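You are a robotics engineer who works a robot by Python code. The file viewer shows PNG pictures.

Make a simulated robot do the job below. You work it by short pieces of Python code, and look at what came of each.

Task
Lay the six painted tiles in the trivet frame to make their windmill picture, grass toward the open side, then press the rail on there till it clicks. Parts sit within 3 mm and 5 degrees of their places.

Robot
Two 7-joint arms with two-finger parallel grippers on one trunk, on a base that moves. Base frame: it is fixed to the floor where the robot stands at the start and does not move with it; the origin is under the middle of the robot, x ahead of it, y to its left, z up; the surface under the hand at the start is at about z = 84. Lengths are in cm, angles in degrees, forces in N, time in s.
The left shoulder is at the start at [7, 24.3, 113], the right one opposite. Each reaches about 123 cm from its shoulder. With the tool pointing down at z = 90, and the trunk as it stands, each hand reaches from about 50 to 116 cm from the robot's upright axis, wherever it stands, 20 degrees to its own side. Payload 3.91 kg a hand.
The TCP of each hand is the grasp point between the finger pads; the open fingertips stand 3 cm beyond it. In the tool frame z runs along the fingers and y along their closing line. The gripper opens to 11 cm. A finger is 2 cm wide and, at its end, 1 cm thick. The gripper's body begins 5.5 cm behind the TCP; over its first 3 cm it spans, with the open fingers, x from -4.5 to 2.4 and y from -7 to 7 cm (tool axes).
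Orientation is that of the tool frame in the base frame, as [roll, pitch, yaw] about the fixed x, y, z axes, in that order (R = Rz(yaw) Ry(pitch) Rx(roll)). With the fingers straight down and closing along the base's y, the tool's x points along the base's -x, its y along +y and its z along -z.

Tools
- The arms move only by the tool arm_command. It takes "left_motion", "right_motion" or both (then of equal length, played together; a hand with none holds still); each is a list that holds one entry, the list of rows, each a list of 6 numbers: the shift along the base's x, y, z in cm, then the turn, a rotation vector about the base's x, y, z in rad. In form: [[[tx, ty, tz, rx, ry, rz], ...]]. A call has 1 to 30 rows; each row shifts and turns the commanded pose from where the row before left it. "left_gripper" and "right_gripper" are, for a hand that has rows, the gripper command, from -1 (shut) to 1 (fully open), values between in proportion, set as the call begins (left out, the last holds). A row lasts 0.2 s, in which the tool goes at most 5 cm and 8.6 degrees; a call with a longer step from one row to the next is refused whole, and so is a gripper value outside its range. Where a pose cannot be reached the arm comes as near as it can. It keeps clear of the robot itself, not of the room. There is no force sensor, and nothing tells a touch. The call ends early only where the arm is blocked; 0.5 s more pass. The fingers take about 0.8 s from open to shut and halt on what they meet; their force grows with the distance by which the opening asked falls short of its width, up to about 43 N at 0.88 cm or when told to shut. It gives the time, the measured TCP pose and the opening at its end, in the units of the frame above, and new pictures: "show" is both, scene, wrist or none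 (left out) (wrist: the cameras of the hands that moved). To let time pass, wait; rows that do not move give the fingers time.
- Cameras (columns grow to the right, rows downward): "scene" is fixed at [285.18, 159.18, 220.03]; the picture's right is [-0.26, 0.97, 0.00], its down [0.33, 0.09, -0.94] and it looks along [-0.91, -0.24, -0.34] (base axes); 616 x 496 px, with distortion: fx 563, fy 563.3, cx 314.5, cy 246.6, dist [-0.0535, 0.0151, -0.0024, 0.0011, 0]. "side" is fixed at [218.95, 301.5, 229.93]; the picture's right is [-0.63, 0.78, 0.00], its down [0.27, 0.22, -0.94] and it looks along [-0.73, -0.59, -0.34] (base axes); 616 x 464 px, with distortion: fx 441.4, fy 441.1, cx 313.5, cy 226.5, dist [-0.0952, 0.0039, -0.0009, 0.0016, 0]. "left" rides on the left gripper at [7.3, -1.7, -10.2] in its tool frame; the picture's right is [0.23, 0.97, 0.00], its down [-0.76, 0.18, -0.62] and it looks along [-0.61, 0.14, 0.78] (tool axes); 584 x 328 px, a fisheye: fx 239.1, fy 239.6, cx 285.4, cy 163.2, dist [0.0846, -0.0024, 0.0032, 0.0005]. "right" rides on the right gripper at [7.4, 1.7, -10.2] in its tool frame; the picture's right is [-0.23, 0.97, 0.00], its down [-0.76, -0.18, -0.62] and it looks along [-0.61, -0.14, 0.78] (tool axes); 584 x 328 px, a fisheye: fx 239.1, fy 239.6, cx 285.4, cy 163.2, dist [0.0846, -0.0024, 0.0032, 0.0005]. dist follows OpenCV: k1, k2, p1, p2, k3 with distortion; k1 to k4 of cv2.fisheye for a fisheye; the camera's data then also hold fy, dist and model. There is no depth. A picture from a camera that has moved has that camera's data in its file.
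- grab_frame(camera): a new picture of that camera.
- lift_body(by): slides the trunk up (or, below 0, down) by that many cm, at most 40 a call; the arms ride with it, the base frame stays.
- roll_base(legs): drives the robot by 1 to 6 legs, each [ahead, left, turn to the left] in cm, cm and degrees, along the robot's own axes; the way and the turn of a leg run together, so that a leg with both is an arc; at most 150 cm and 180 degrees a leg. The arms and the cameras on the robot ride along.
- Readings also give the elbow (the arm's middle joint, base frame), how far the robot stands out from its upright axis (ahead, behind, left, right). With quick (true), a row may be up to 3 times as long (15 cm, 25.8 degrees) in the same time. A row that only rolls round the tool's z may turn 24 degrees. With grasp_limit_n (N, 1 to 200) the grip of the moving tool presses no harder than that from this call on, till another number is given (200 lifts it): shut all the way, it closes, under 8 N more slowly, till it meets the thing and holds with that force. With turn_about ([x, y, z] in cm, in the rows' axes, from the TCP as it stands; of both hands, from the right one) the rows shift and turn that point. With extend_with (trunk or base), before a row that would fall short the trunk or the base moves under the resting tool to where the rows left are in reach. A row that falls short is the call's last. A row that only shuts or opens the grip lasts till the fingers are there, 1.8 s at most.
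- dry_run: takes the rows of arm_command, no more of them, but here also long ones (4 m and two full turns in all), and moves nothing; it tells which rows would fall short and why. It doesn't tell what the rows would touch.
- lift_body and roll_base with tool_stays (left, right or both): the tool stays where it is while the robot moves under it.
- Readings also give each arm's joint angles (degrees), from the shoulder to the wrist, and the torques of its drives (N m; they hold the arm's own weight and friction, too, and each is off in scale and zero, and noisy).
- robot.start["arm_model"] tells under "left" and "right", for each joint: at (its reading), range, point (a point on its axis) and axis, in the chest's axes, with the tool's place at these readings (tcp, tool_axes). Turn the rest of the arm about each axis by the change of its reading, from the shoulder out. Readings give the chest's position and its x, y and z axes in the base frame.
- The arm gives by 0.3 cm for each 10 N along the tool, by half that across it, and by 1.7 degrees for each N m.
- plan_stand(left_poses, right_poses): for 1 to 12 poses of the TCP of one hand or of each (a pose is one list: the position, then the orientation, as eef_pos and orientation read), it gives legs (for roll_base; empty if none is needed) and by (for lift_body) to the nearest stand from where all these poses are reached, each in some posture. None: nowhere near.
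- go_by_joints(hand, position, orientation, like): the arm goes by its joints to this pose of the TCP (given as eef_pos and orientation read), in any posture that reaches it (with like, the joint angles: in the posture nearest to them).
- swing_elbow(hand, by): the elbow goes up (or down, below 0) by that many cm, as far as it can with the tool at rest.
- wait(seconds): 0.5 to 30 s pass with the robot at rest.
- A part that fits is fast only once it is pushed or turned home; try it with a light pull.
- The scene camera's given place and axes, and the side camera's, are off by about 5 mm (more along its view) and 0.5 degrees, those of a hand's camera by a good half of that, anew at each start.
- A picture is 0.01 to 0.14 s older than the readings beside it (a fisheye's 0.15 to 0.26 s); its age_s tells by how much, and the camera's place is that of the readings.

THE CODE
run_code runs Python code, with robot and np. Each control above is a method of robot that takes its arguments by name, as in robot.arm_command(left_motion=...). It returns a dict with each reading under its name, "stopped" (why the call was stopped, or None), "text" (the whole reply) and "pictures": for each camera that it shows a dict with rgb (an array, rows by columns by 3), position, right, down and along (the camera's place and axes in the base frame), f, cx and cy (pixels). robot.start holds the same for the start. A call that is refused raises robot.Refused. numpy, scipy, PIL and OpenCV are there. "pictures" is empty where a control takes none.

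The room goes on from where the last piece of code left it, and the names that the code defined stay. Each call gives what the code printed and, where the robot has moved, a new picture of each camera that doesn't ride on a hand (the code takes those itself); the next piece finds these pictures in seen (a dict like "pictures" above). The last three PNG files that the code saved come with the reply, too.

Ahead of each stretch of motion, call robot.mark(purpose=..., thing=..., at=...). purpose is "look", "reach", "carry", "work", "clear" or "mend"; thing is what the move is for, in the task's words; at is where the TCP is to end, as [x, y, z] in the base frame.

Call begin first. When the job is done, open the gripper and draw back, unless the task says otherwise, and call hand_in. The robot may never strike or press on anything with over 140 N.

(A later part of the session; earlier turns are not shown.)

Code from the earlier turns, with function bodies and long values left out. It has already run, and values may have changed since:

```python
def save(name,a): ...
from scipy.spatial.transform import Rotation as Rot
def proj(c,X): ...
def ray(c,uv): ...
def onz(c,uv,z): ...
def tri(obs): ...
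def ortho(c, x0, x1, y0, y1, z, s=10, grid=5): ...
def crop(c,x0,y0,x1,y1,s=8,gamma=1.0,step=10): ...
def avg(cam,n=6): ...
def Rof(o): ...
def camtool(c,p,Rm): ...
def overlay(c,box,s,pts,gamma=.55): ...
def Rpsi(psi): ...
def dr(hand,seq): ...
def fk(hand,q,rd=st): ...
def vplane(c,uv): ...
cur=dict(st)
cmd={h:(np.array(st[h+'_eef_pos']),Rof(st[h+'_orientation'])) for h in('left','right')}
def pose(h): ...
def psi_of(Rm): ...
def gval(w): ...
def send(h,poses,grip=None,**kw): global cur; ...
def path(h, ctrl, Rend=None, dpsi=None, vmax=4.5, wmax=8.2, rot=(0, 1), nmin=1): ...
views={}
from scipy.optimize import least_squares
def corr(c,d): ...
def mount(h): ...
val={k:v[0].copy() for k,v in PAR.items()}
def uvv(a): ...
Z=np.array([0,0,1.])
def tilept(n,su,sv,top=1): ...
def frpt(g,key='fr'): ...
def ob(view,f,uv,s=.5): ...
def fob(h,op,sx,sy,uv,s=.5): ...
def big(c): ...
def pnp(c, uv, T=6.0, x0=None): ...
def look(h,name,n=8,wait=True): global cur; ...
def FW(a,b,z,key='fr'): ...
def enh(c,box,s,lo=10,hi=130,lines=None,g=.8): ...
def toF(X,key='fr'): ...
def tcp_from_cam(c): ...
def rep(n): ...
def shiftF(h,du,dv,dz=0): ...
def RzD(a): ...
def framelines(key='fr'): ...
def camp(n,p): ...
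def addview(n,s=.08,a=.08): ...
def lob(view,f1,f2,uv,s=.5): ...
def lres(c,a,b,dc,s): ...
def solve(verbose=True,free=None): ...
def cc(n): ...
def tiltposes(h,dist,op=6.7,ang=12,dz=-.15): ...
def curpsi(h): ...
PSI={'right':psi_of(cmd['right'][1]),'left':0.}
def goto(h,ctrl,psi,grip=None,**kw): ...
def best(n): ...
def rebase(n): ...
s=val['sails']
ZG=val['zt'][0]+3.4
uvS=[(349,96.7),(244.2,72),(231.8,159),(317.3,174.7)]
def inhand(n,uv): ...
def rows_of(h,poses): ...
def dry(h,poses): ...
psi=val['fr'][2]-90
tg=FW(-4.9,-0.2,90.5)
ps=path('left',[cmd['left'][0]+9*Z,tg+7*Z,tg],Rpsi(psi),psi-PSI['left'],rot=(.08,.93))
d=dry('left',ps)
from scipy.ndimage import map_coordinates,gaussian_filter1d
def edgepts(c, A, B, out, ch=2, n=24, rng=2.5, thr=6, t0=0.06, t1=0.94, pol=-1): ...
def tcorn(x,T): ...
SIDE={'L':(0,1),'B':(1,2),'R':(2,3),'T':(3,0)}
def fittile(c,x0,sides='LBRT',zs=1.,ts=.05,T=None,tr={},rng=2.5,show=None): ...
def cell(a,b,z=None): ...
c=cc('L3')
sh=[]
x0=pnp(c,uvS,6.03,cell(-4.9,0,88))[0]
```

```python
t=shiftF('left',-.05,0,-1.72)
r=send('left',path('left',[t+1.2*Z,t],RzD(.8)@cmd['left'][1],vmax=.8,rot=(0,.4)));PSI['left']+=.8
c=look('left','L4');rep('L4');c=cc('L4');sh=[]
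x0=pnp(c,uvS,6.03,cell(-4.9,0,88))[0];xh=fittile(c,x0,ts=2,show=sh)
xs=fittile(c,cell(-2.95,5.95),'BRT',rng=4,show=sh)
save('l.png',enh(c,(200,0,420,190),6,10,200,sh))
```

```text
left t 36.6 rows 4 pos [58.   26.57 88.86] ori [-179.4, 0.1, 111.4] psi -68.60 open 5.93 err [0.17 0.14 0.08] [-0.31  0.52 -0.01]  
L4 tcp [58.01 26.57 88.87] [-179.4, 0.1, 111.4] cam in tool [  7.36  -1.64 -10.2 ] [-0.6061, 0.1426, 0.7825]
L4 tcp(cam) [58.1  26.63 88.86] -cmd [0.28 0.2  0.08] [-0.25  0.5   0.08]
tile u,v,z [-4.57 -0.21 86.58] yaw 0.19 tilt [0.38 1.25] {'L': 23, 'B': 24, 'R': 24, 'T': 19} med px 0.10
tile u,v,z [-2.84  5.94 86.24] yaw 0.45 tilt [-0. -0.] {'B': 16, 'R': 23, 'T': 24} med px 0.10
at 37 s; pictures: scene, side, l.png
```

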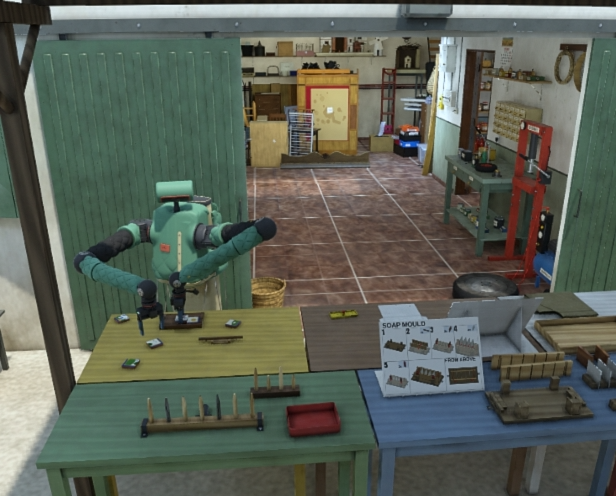

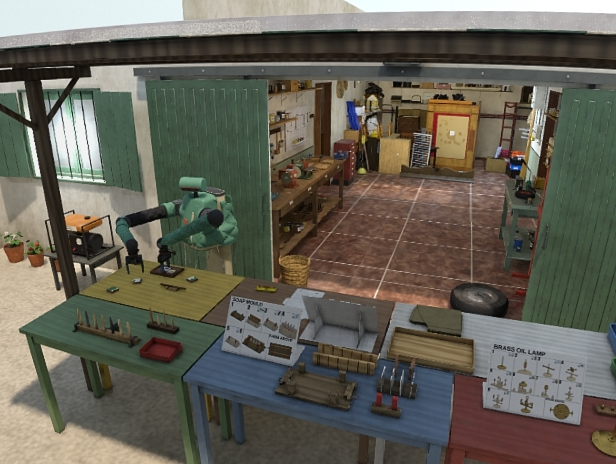

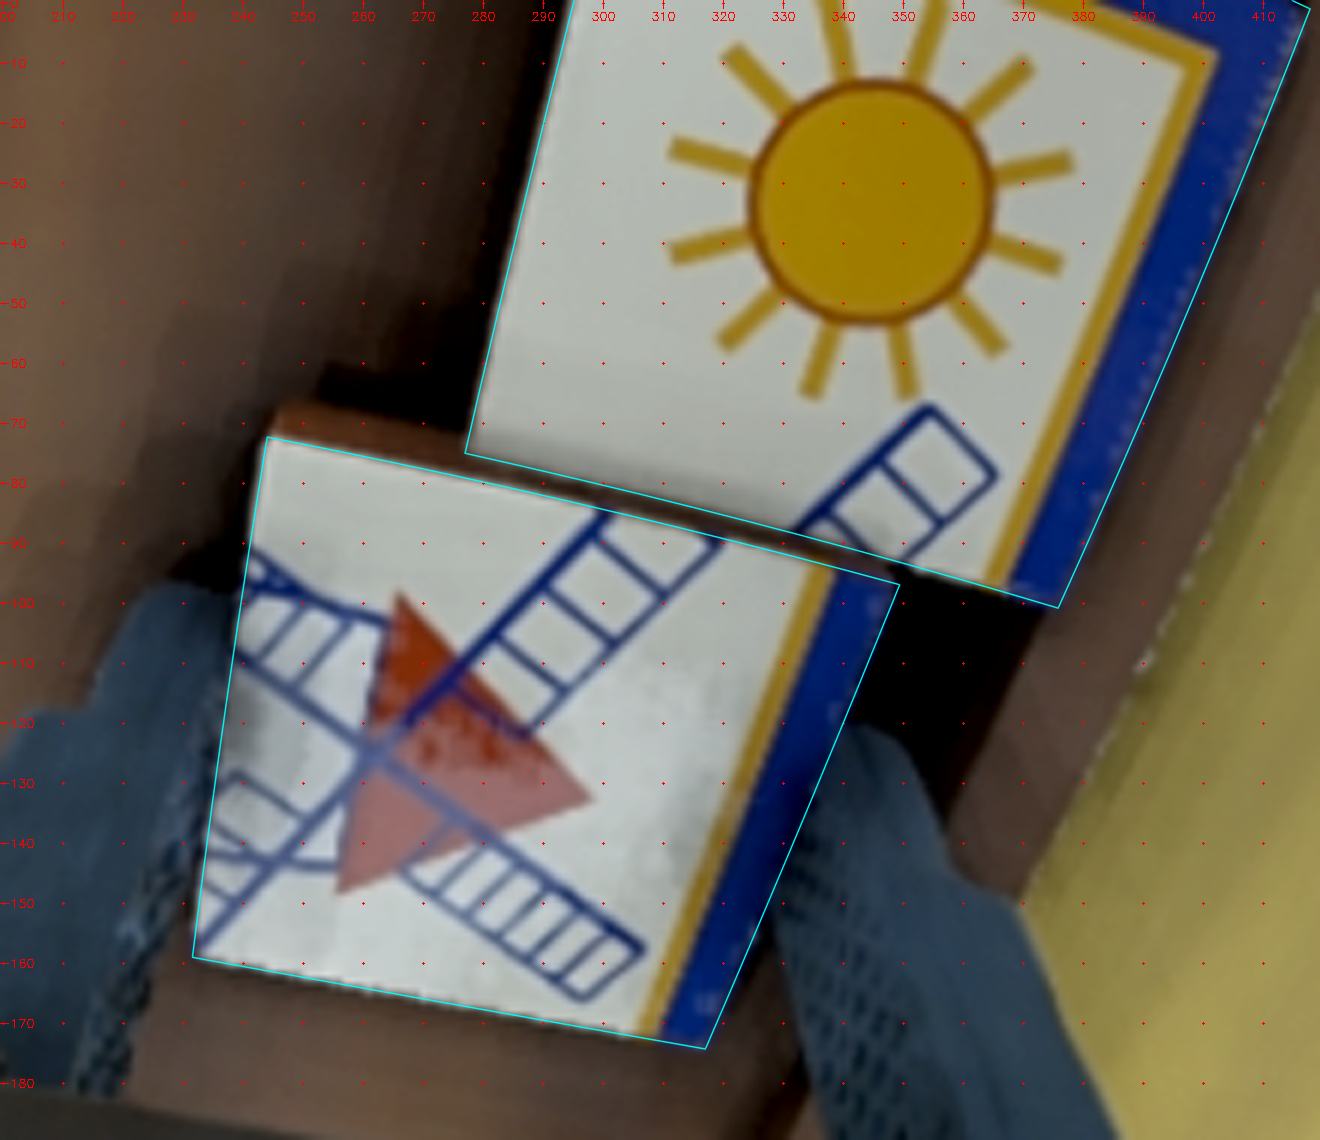

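```python
r=send('left',[(shiftF('left',0,.07,-.2),cmd['left'][1]),(shiftF('left',0,.13,-.33),cmd['left'][1])])
r=send('left',[cmd['left']],gval(6.7))
robot.mark(purpose='work',thing='sails tile',at=list(map(float,FW(-3.7,0.05,89.0))))
r=send('left',tiltposes('left',2.2,6.72,dz=0))
c=look('left','L5');rep('L5');c=cc('L5');sh=[]
xh=fittile(c,cell(-2.9,-.1),rng=4,show=sh,tr={'T':(.06,.94),'B':(.06,.3)})
xs=fittile(c,cell(-2.9,5.95),'BT',rng=4,show=sh)
save('l.png',enh(c,(200,0,420,190),6,10,200));save('r.png',enh(c,(200,0,420,190),6,10,200,sh+framelines()))
```

```text
left t 37.7 rows 2 pos [57.95 26.74 88.67] ori [-179.6, 0.3, 111.5] psi -68.50 open 5.93 err [0.17 0.19 0.22] [-0.43  0.26  0.09]  
left t 38.5 rows 1 pos [57.98 26.71 88.43] ori [-179.6, -0.1, 111.4] psi -68.60 open 6.75 err [ 0.2   0.16 -0.02] [-0.05  0.41 -0.01]  
left t 40.4 rows 9 pos [59.32 27.38 89.19] ori [168.8, 0.2, 111.5] psi -68.50 open 6.75 err [0.13 0.3  0.11] [-0.32  0.73  0.1 ]  
L5 tcp [59.31 27.38 89.18] [168.7, 0.2, 111.5] cam in tool [  7.25  -1.95 -10.01] [-0.6063, 0.1433, 0.7821]
L5 tcp(cam) [59.22 27.24 89.  ] -cmd [ 0.03  0.16 -0.09] [-0.21  0.52  0.12]
tile u,v,z [-2.95 -0.15 86.02] yaw 1.00 tilt [ 0.01 -0.02] {'L': 24, 'B': 23, 'R': 24, 'T': 24} med px 0.13
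tile u,v,z [-2.91  5.95 86.09] yaw 0.66 tilt [0. 0.] {'B': 15, 'T': 22} med px 0.09
at 41 s; pictures: scene, side, l.png, r.png
```

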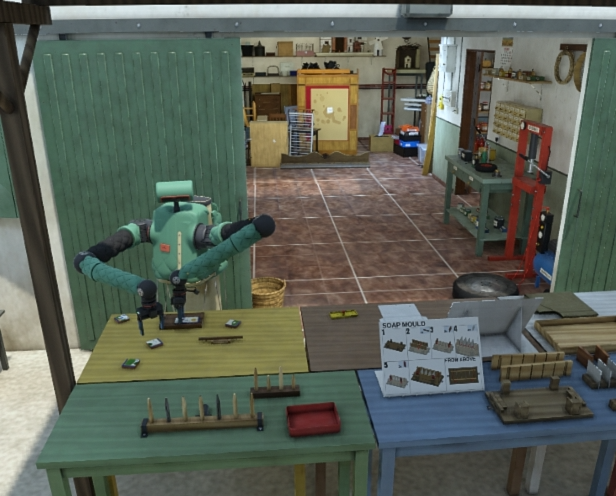

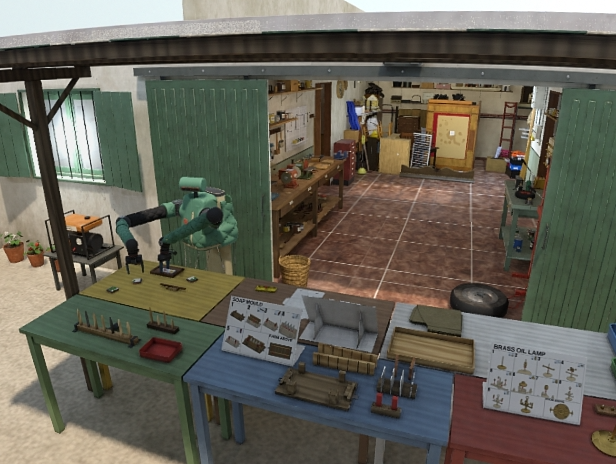

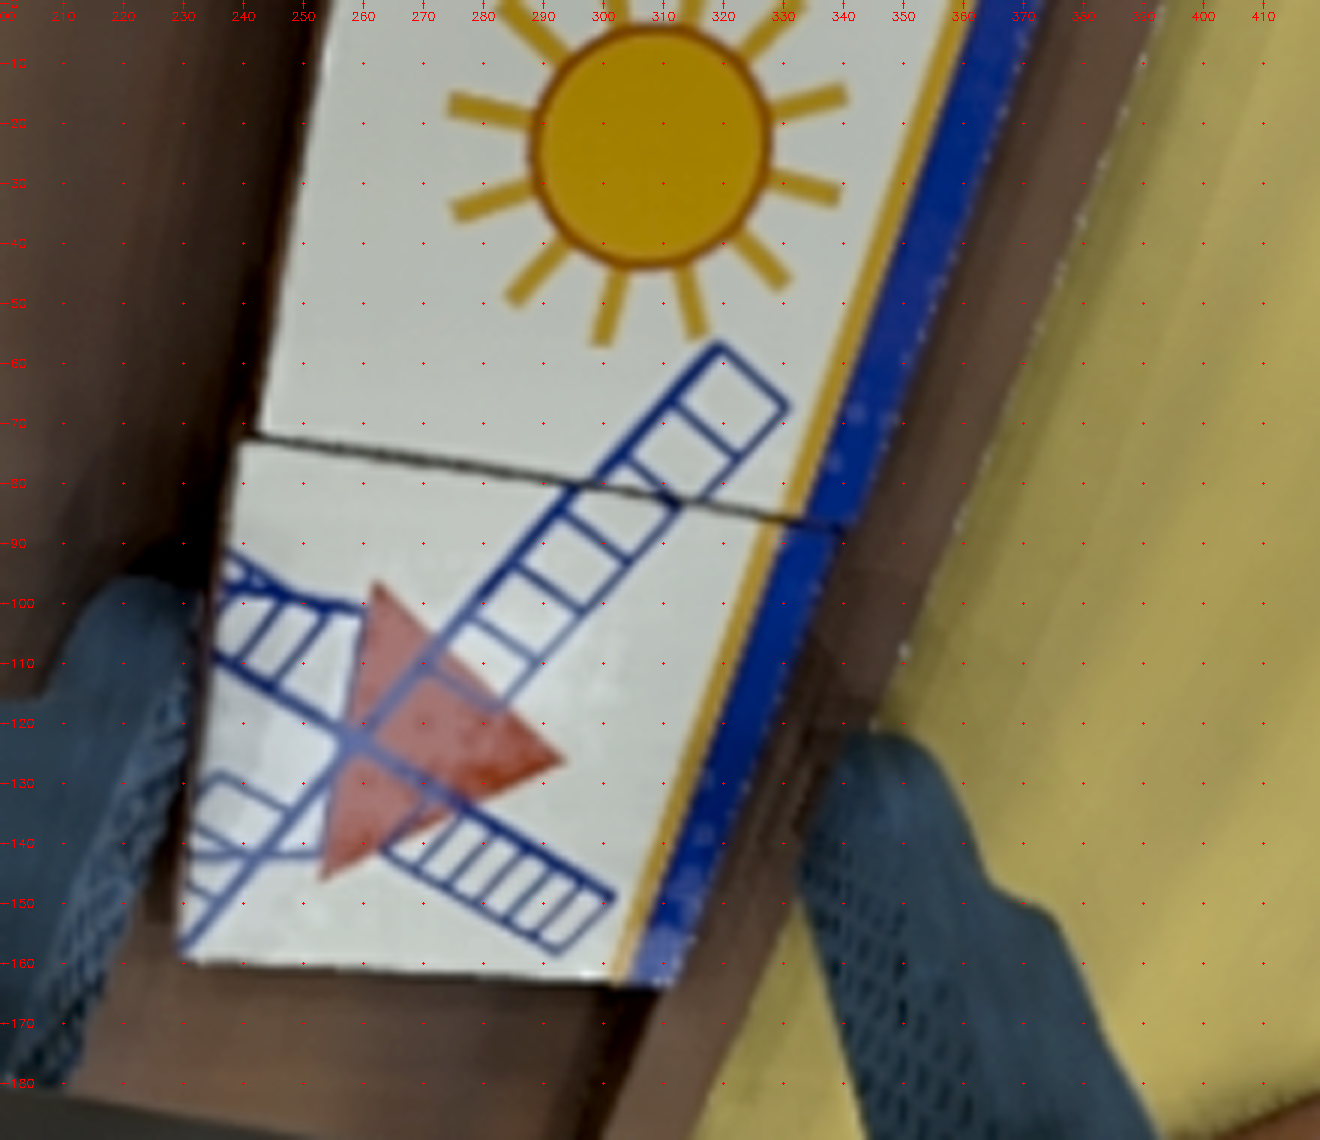

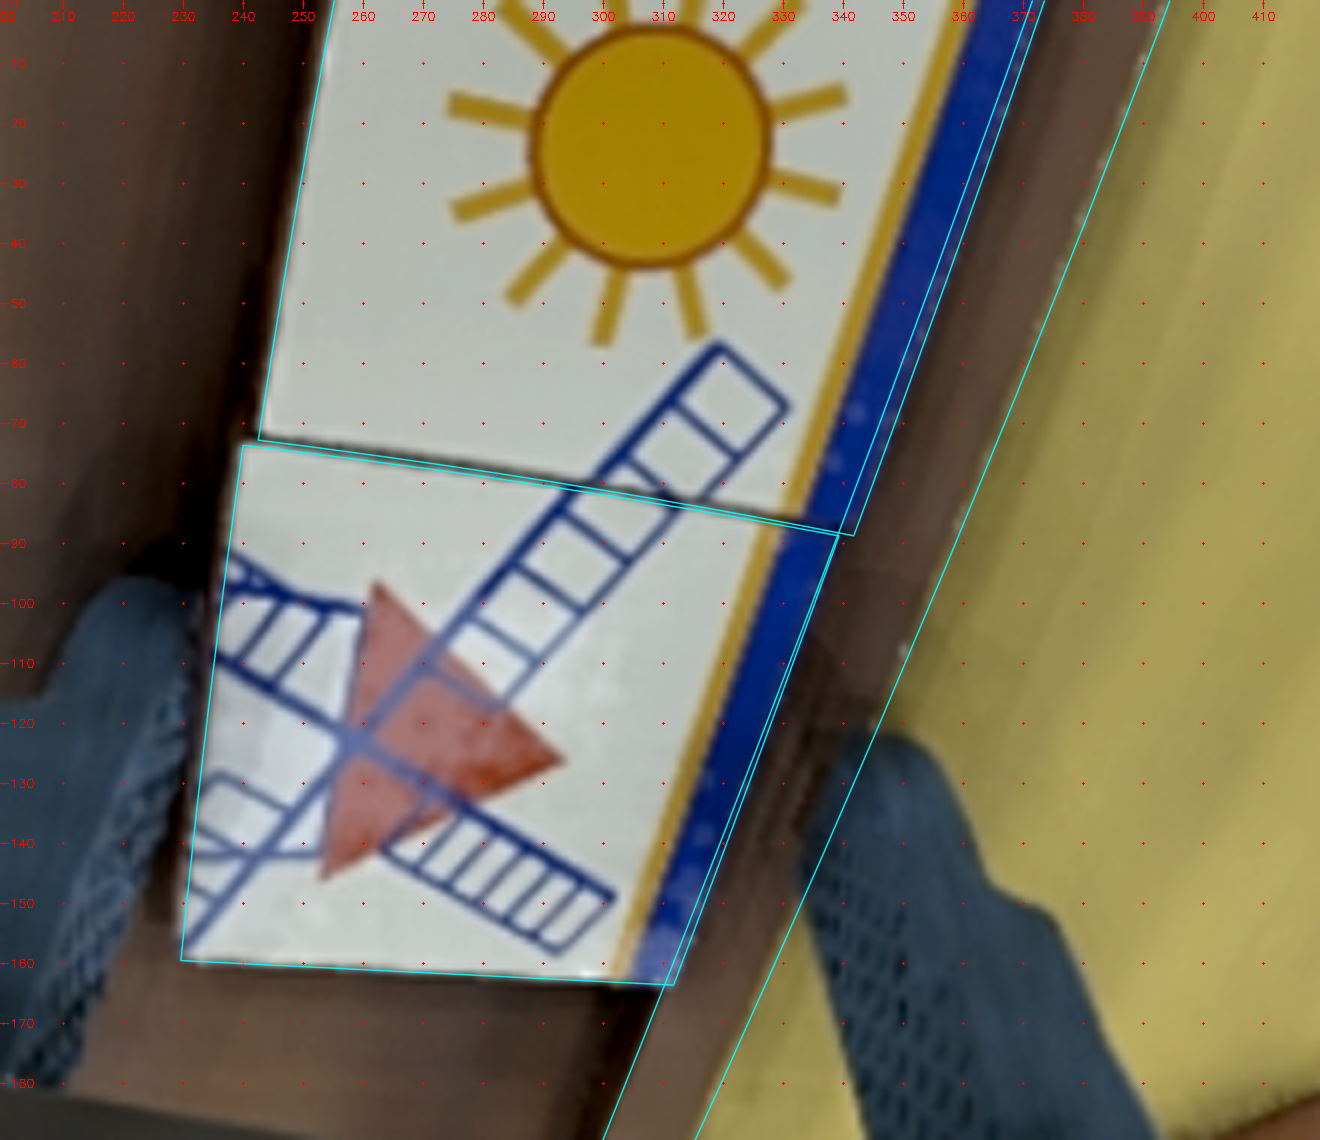

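```python
s=val['sheep'];u,v=uvv(val['fr'][2])
tg=np.r_[s[:2],92.5];psi=s[2]-90
ps=path('left',[cmd['left'][0]-1.0*u+9*Z,tg+6*Z,tg],Rpsi(psi),psi-PSI['left'],rot=(.13,.97))
d=dry('left',ps);print(len(ps),d)
if 'every row' in d:
    robot.mark(purpose='reach',thing='sheep tile',at=[float(s[0]),float(s[1]),87.3])
    r=send('left',ps,gval(9.0));PSI['left']=psi;print(r['left_joint angles'],r['left_elbow'])
    c=look('left','L6');rep('L6');sh=[]
    xsheep=fittile(cc('L6'),np.r_[s[:2],85.13,0,0,s[2]],rng=4,show=sh,zs=.2);print(xsheep)
    save('l.png',enh(cc('L6'),(0,0,584,328),2,0,255,sh,1))
    c=look('right','R9',wait=False);sh=[]
    xb=fittile(cc('R9'),np.r_[80.95,24.4,85.13,0,0,143.5],rng=4,show=sh,zs=.2);print(xb)
    save('r.png',enh(cc('R9'),(0,0,584,328),2,0,255,sh,1))
```

```text
17 every row is in reach
left t 44.9 rows 17 pos [53.22 52.86 92.58] ori [-179.9, -0.1, -3.1] psi 176.90 open 9.05 err [0.21 0.21 0.08] [ 0.09 -0.11 -0.03]  
[-26.7, 87.3, 27.2, 127.1, 87.7, -91.7, -147.3] [9.43, 78.56, 110.79]
L6 tcp [53.23 52.86 92.59] [-179.9, -0.1, -3.0] cam in tool [ 7.21 -1.51 -9.99] [-0.6074, 0.1419, 0.7816]
L6 tcp(cam) [53.09 52.64 92.44] -cmd [ 0.08 -0.01 -0.06] [ 0.03 -0.07  0.02]
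tile u,v,z [-0.29 25.93 84.99] yaw -114.30 tilt [-0.01  0.  ] {'L': 23, 'B': 24, 'R': 24, 'T': 24} med px 0.10
[ 52.99  52.53  84.99  -0.01   0.   -93.69]
R9 tcp [80.87 23.88 93.95] [-180.0, 0.0, -125.1] cam in tool [  7.49   1.77 -10.23] [-0.6078, -0.1389, 0.7818]
tile u,v,z [ 16.08 -10.24  85.14] yaw 123.23 tilt [-0.01 -0.  ] {'L': 24, 'B': 14, 'R': 24, 'T': 24} med px 0.10
[ 81.04  24.44  85.14  -0.01  -0.   143.84]
at 45 s; pictures: scene, side, l.png, r.png
```

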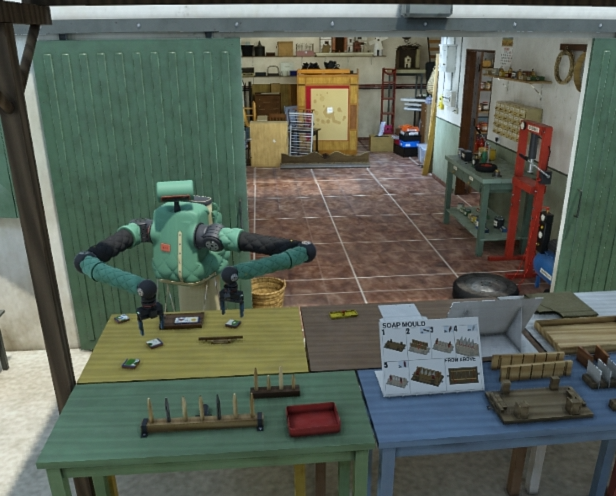

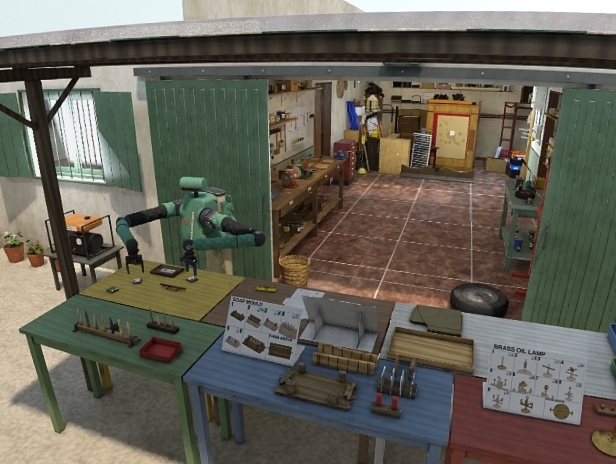

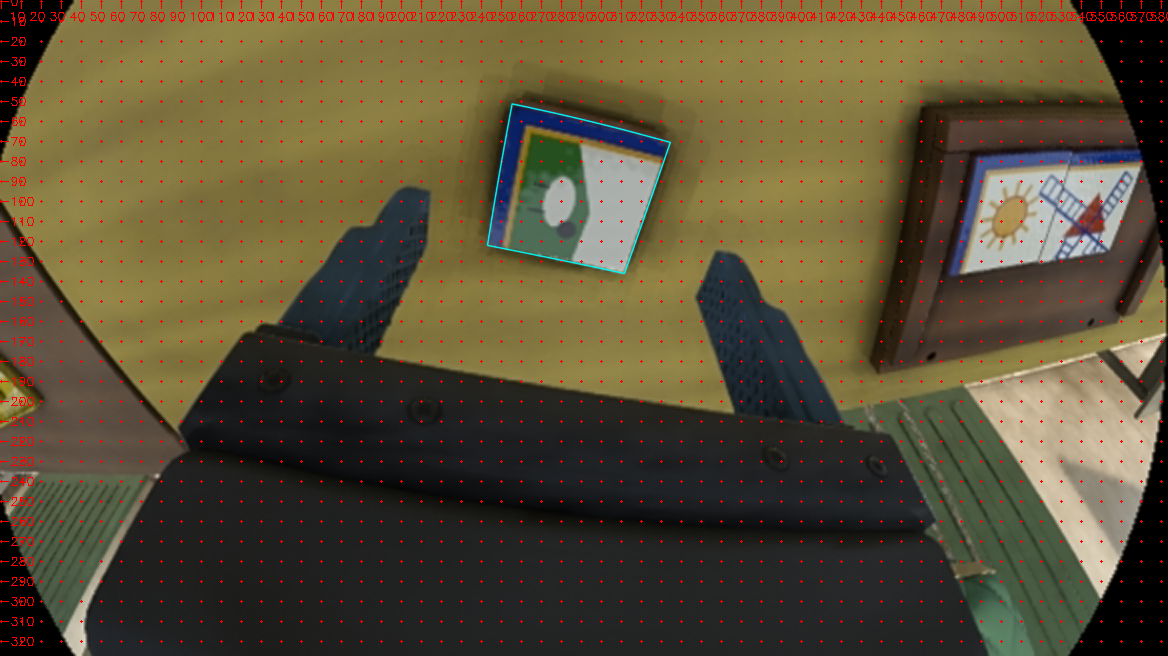

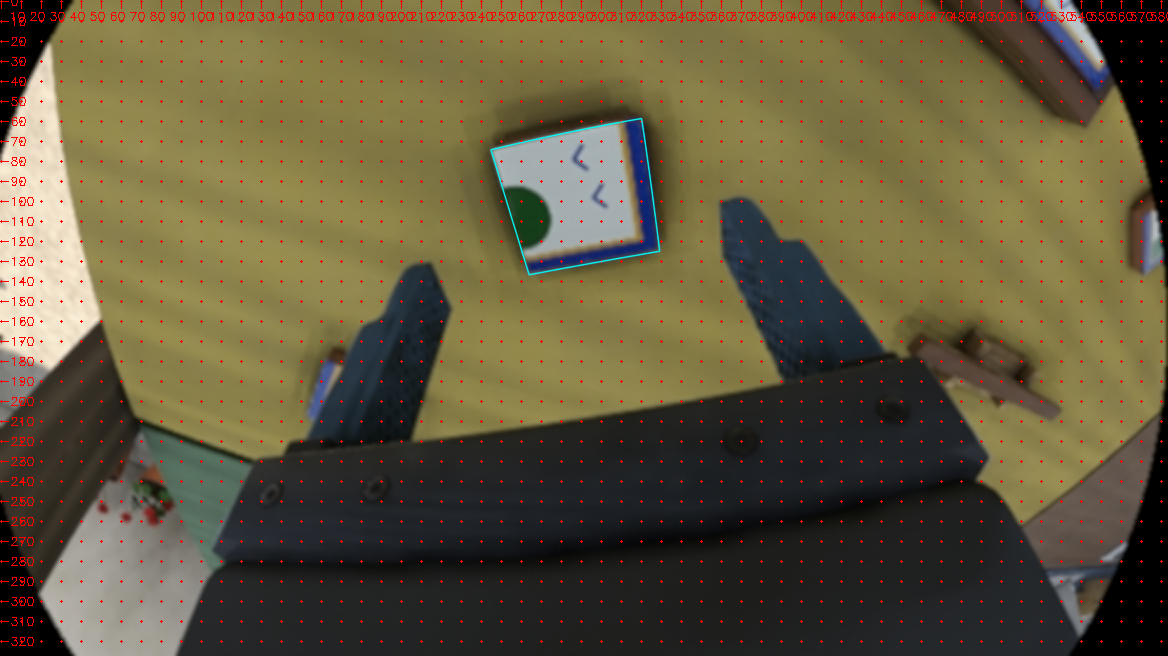

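```python
def rebasep(n):
    h=views[n]['hand'];p=best(n)[0];print('rebase',p-cmd[h][0]);cmd[h]=(p,cmd[h][1])
rebasep('R9')
tg=np.r_[xb[:2],87.33]
robot.mark(purpose='reach',thing='birds tile',at=list(map(float,tg)))
r=goto('right',[tg+3.5*Z,tg],xb[5]-90,vmax=2.0,rot=(0,.6))
r=send('right',[cmd['right']],-1,grasp_limit_n=20)
c=look('right','R10',wait=False);rep('R10')
def held(n,show=None,sides='LBRT',tr={}):
    # pose of the gripped tile, from its edges
    c=cc(n);p,Rm=best(n);ctr=p+Rm@np.array([0,0,2.3]);x0=np.r_[ctr,0,0,psi_of(Rm)+90]
    x=fittile(c,x0,sides,ts=1.5,rng=6,show=None,zs=.3,tr=tr);x=fittile(c,x,sides,ts=1.5,rng=2,show=show,tr=tr)
    print('   in hand',Rm.T@(x[:3]-p),'yaw %.2f'%((x[5]-psi_of(Rm)-90+180)%360-180));return x
sh=[];x=held('R10',sh)
save('l.png',enh(cc('R10'),(190,50,390,200),5,0,230,sh))
if 5.8<cur['right_opening']<6.1:
    psi=val['fr'][2]-90;tg=FW(-4.85,-6.1,90.3)
    ps=path('right',[cmd['right'][0]+8*Z,tg+6*Z,tg],Rpsi(psi),psi-PSI['right'],rot=(.08,.92))
    d=dry('right',ps);print(len(ps),d)
    if 'every row' in d:
        robot.mark(purpose='carry',thing='birds tile',at=list(map(float,FW(-4.8,-6.05,88.55))))
        r=send('right',ps);PSI['right']=psi
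        c=look('right','R11');rep('R11');sh=[];c=cc('R11')
        xh=held('R11',sh);xs=fittile(c,cell(-3.05,0),'BRT',rng=5,show=sh)
        save('r.png',enh(c,(130,0,400,210),5,10,200,sh+framelines()));save('s.png',enh(c,(130,0,400,210),5,0,130))
```

```text
rebase [-0.21 -0.37 -0.06]
right t 46.9 rows 5 pos [81.33 24.59 87.31] ori [179.7, -0.1, -126.0] psi 54.00 open 8.95 err [ 0.29  0.15 -0.02] [0.1  0.3  0.15]  
right t 49.0 rows 1 pos [81.26 24.69 87.15] ori [180.0, 0.2, -126.0] psi 54.00 open 5.97 err [ 0.22  0.25 -0.18] [ 0.16 -0.12  0.16]  
R10 tcp [81.26 24.69 87.15] [180.0, 0.2, -126.0] cam in tool [  7.5    1.74 -10.37] [-0.6077, -0.1401, 0.7817]
R10 tcp(cam) [81.14 24.63 87.27] -cmd [ 0.1   0.19 -0.06] [ 0.23 -0.12  0.23]
tile u,v,z [ 16.14 -10.15  85.2 ] yaw 123.43 tilt [-0.61  0.49] {'L': 24, 'B': 12, 'R': 24, 'T': 16} med px 0.10
tile u,v,z [ 16.14 -10.15  85.2 ] yaw 123.41 tilt [-0.6   0.52] {'L': 24, 'B': 12, 'R': 24, 'T': 16} med px 0.10
   in hand [0.12 0.   2.07] yaw -0.05
18 every row is in reach
right t 53.0 rows 18 pos [60.03 21.03 90.41] ori [-179.9, 0.2, 110.5] psi -69.50 open 5.97 err [0.03 0.09 0.11] [-0.22  0.02 -0.11]  
R11 tcp [60.04 21.02 90.43] [-179.9, 0.3, 110.5] cam in tool [  7.48   1.6  -10.1 ] [-0.6071, -0.1417, 0.7818]
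R11 tcp(cam) [59.92 21.08 90.29] -cmd [-0.08  0.13 -0.01] [-0.36  0.05 -0.06]
tile u,v,z [-4.88 -5.83 88.23] yaw -0.15 tilt [-0.77  1.29] {'L': 22, 'B': 16, 'R': 24, 'T': 16} med px 0.10
tile u,v,z [-4.88 -5.83 88.23] yaw -0.15 tilt [-0.78  1.29] {'L': 22, 'B': 16, 'R': 24, 'T': 16} med px 0.10
   in hand [0.13 0.   2.05] yaw -0.09
tile u,v,z [-3.11  0.05 86.21] yaw 0.20 tilt [ 0. -0.] {'B': 19, 'R': 15, 'T': 13} med px 0.11
at 54 s; pictures: scene, side, l.png, r.png, s.png
```

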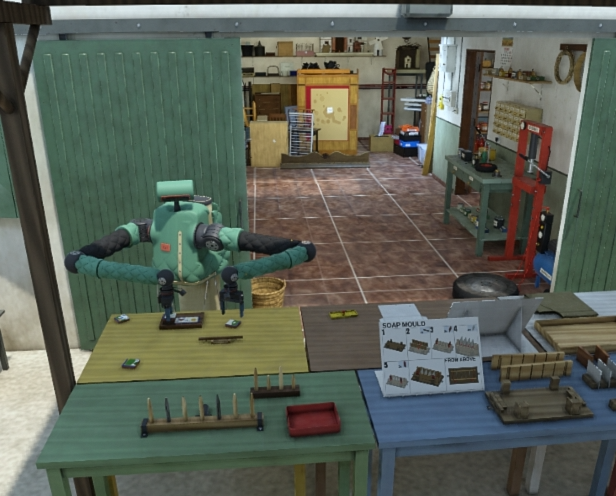

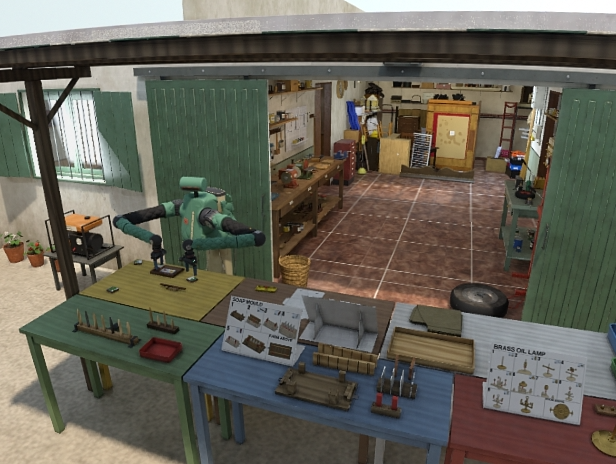

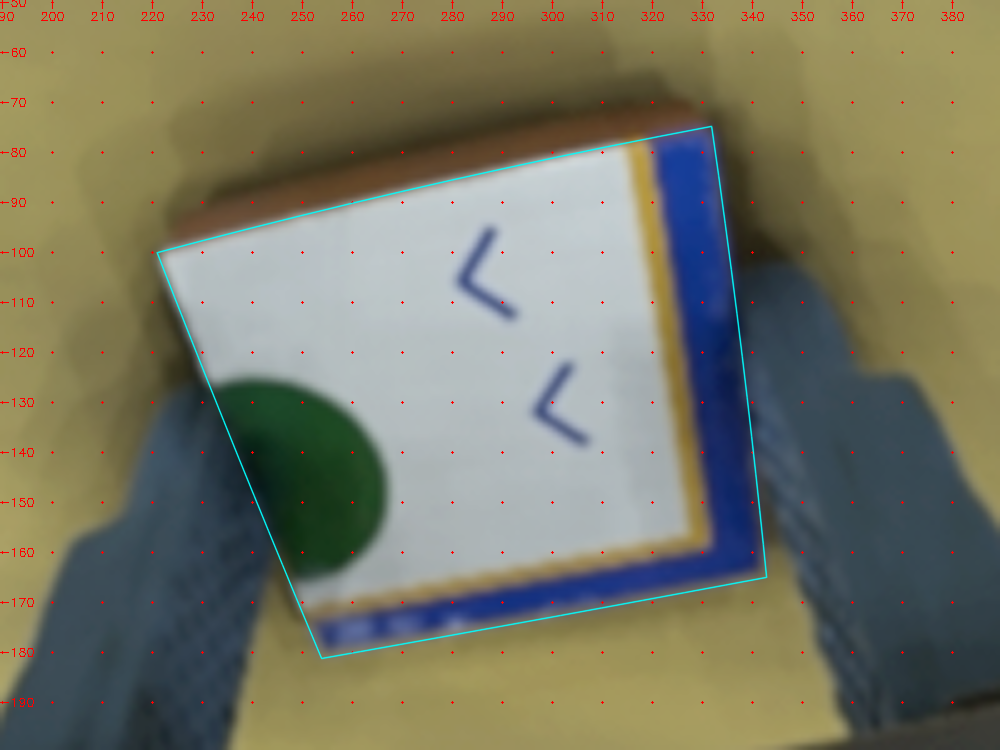

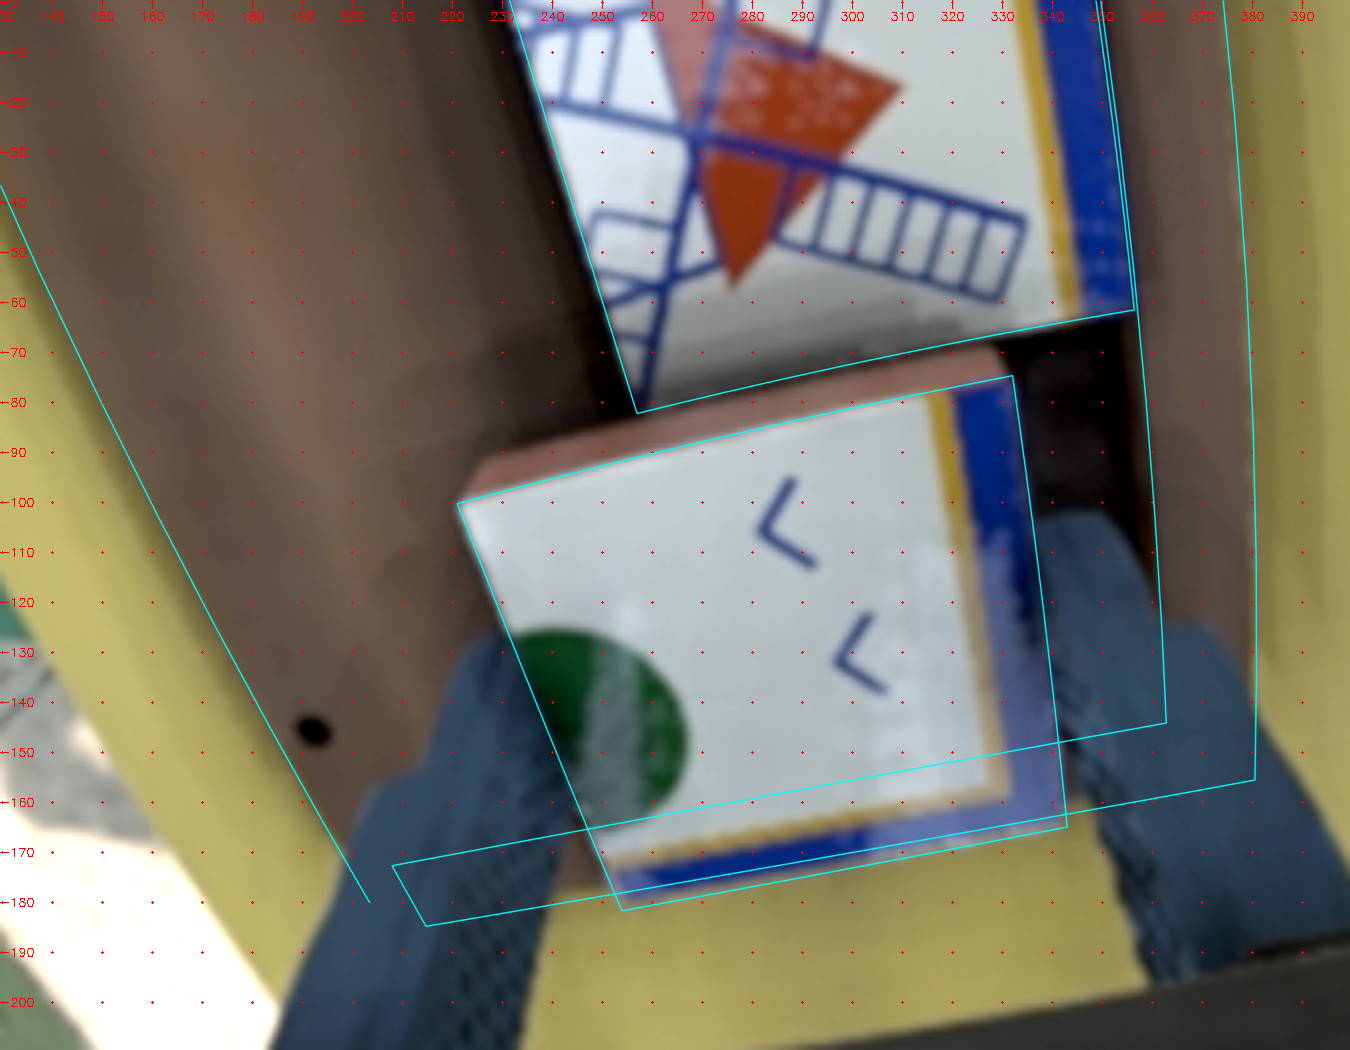

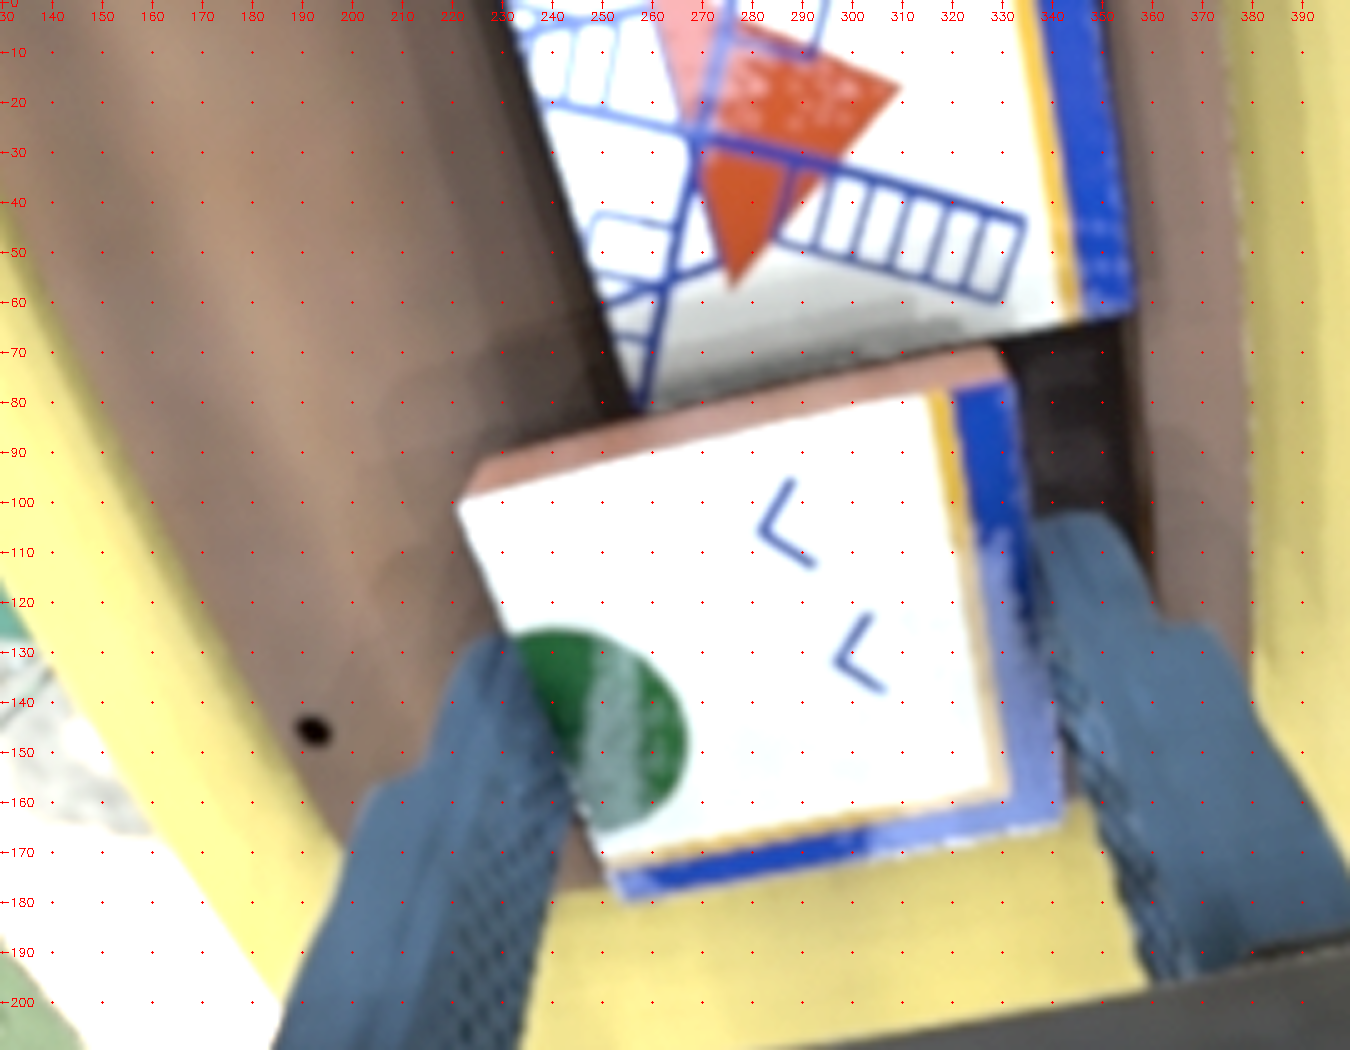

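```python
c=cc('R11');print('holeR',toF(onz(c,[(192.3,145.8)],85.1)),'outer wall',toF(onz(c,[(245,177.7),(345,160.5)],86.0)))
t=shiftF('right',.08,-.24,-.88)
r=send('right',path('right',[t+.7*Z,t],RzD(.2)@cmd['right'][1],vmax=.5,rot=(0,.4)));PSI['right']+=.2
c=look('right','R12');rep('R12');sh=[];c=cc('R12')
xh=held('R12',sh);xs=fittile(c,cell(-3.05,0),'BRT',rng=5,show=sh)
save('r.png',enh(c,(170,30,400,200),6,10,200,sh+framelines()));save('s.png',enh(c,(170,30,400,200),6,0,130))
```

```text
holeR [[-12.82  -6.93  85.1 ]] outer wall [[ -9.38 -10.31  86.  ]
 [ -1.41 -10.36  86.  ]]
right t 54.2 rows 2 pos [60.34 20.95 89.48] ori [-179.9, 0.3, 110.6] psi -69.40 open 5.97 err [0.18 0.2  0.06] [-0.32 -0.01 -0.21]  
R12 tcp [60.31 20.96 89.53] [-179.9, 0.3, 110.6] cam in tool [  7.35   1.68 -10.36] [-0.6067, -0.1413, 0.7822]
R12 tcp(cam) [60.3  20.94 89.64] -cmd [0.15 0.19 0.22] [-0.31 -0.05 -0.26]
tile u,v,z [-4.56 -6.09 87.6 ] yaw -0.16 tilt [-0.7   1.23] {'L': 23, 'B': 16, 'R': 21, 'T': 17} med px 0.10
tile u,v,z [-4.56 -6.09 87.6 ] yaw -0.15 tilt [-0.74  1.3 ] {'L': 23, 'B': 16, 'R': 21, 'T': 17} med px 0.10
   in hand [0.13 0.01 2.05] yaw -0.09
tile u,v,z [-2.98  0.03 86.38] yaw 0.26 tilt [ 0. -0.] {'B': 19, 'R': 24, 'T': 13} med px 0.10
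at 55 s; pictures: scene, side, r.png, s.png
```

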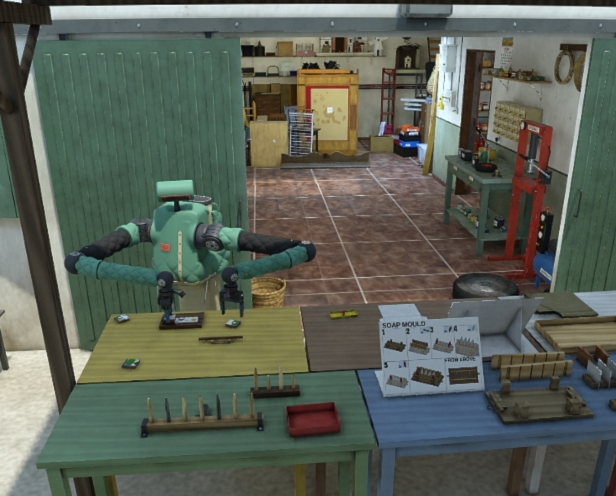

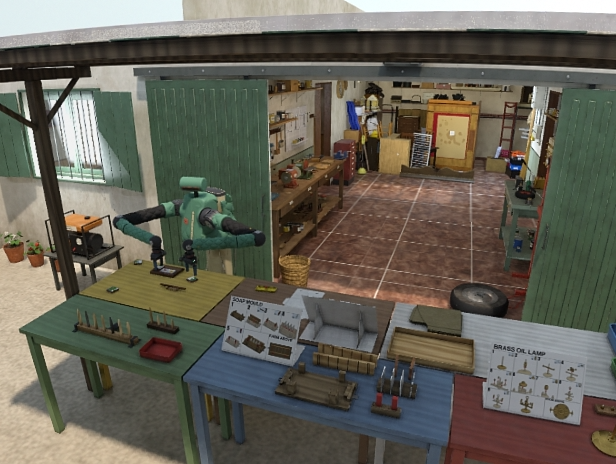

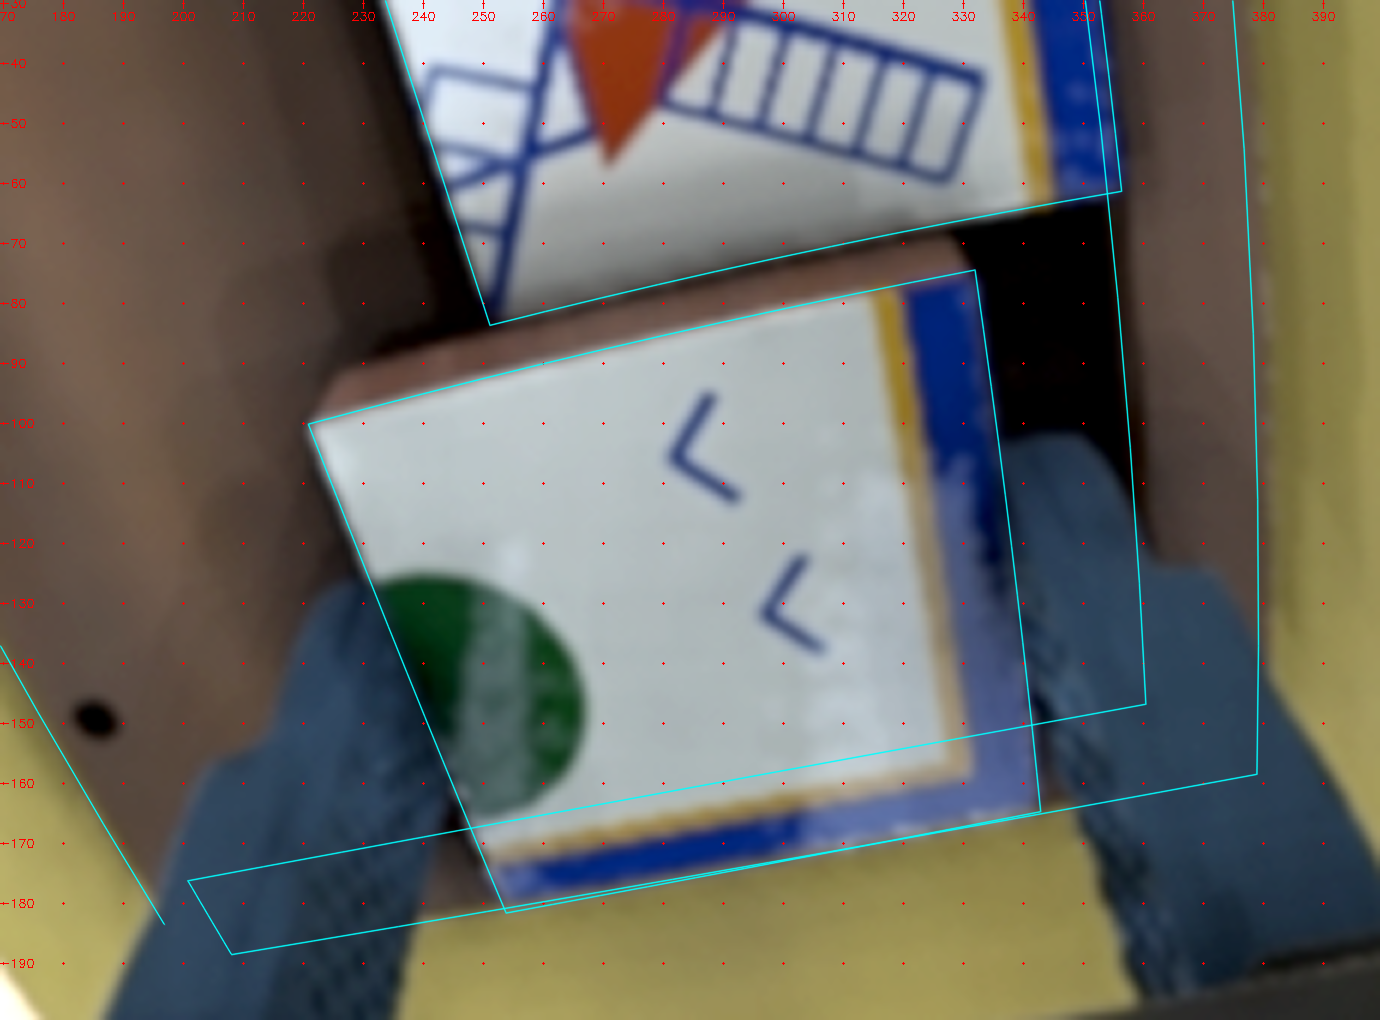

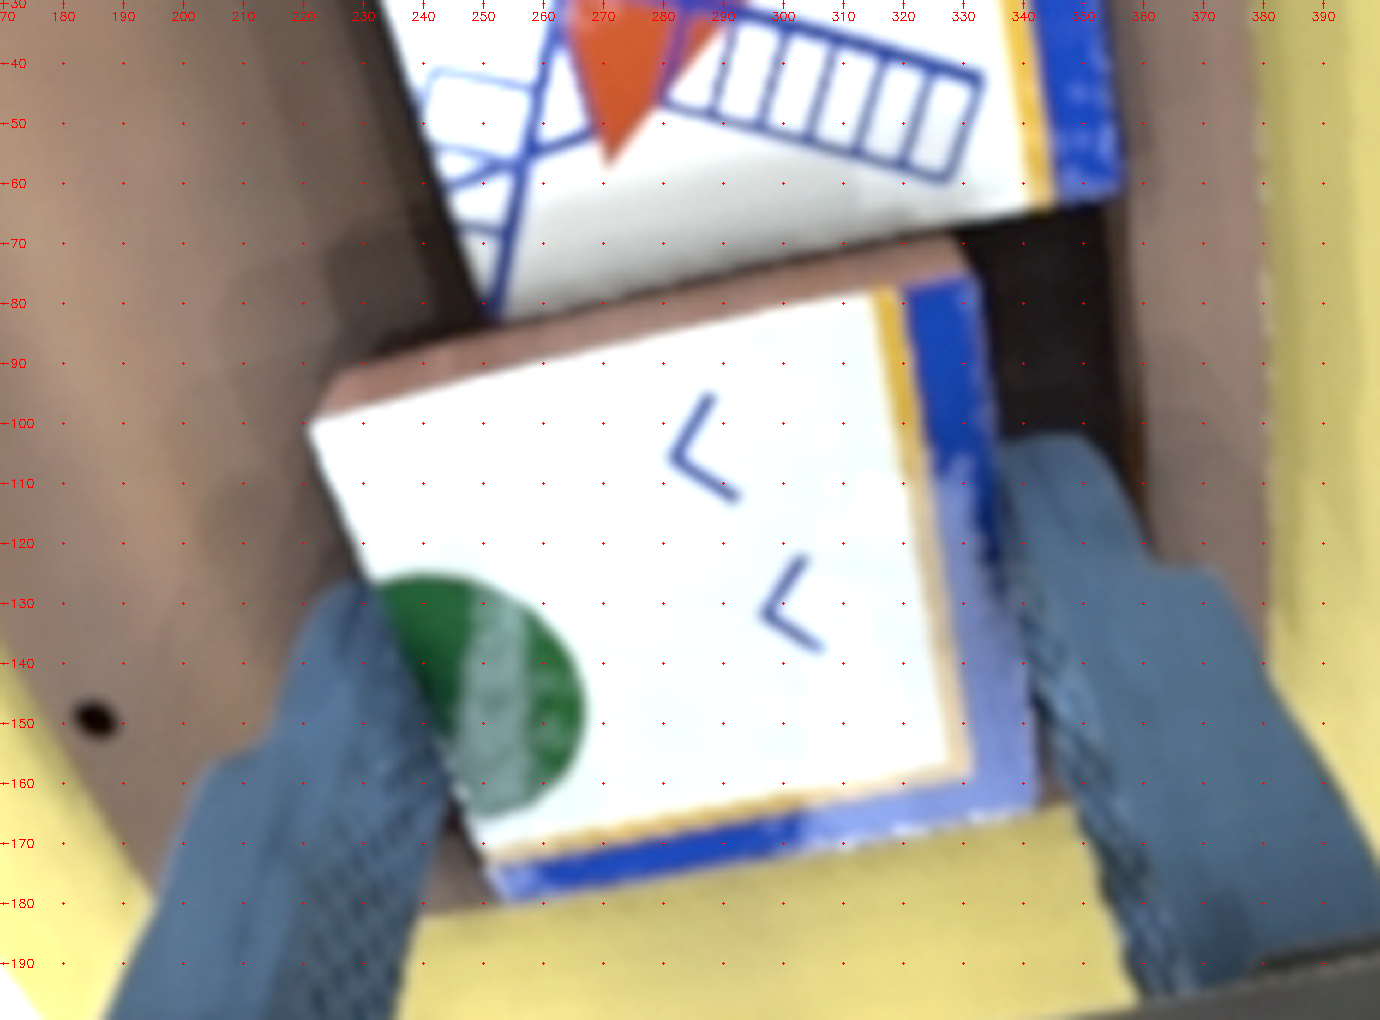

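```python
c=cc('R12');h_=toF(onz(c,[(185.3,149.5)],85.17))[0];w_=toF(onz(c,[(245,181.7),(345,163.8)],86.06))
print('holeR',h_,'outer wall',w_)
gr=(-6.09-3.0)-(h_[1]-2.11);print('right gap by hole',gr,'by wall',(-6.09-3.0)-(w_[:,1].mean()+1.37))
```

```text
holeR [-12.75  -6.97  85.17] outer wall [[ -8.89 -10.39  86.06]
 [ -1.21 -10.36  86.06]]
right gap by hole -0.011445745485447745 by wall -0.08716835034422488
at 55 s; pictures: none, as the robot has not moved
```

```python
Rc=RzD(.25)@cmd['right'][1];PSI['right']+=.25
r=send('right',[(shiftF('right',a,b,z),Rc) for a,b,z in[(-.05,.02,-.2),(-.08,.13,-.25),(-.08,.13,-.35),(-.08,.12,-.65),(-.08,.11,-.9),(-.08,.11,-1.05)]])
c=look('right','R13');rep('R13');sh=[];c=cc('R13')
xh=held('R13',sh);xs=fittile(c,cell(-3.05,0),'BRT',rng=5,show=sh)
save('s.png',enh(c,(170,30,400,200),6,0,170))
```

```text
right t 56.2 rows 6 pos [60.32 20.95 88.57] ori [-179.9, 0.3, 111.0] psi -69.00 open 5.97 err [0.28 0.13 0.2 ] [-0.32 -0.01 -0.06]  
R13 tcp [60.31 20.95 88.59] [-179.9, 0.3, 111.1] cam in tool [  7.34   1.7  -10.34] [-0.6073, -0.1442, 0.7812]
R13 tcp(cam) [60.3  20.91 88.69] -cmd [0.25 0.08 0.32] [-0.42  0.13  0.  ]
tile u,v,z [-4.61 -6.13 86.66] yaw 0.10 tilt [0.31 0.55] {'L': 23, 'B': 16, 'R': 24, 'T': 17} med px 0.13
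tile u,v,z [-4.6  -6.13 86.66] yaw 0.11 tilt [0.35 0.55] {'L': 23, 'B': 16, 'R': 24, 'T': 17} med px 0.12
   in hand [ 0.13 -0.01  2.03] yaw -0.34
tile u,v,z [-2.99 -0.04 86.46] yaw 0.17 tilt [ 0.   -0.01] {'B': 19, 'R': 24, 'T': 13} med px 0.10
at 57 s; pictures: scene, side, s.png
```

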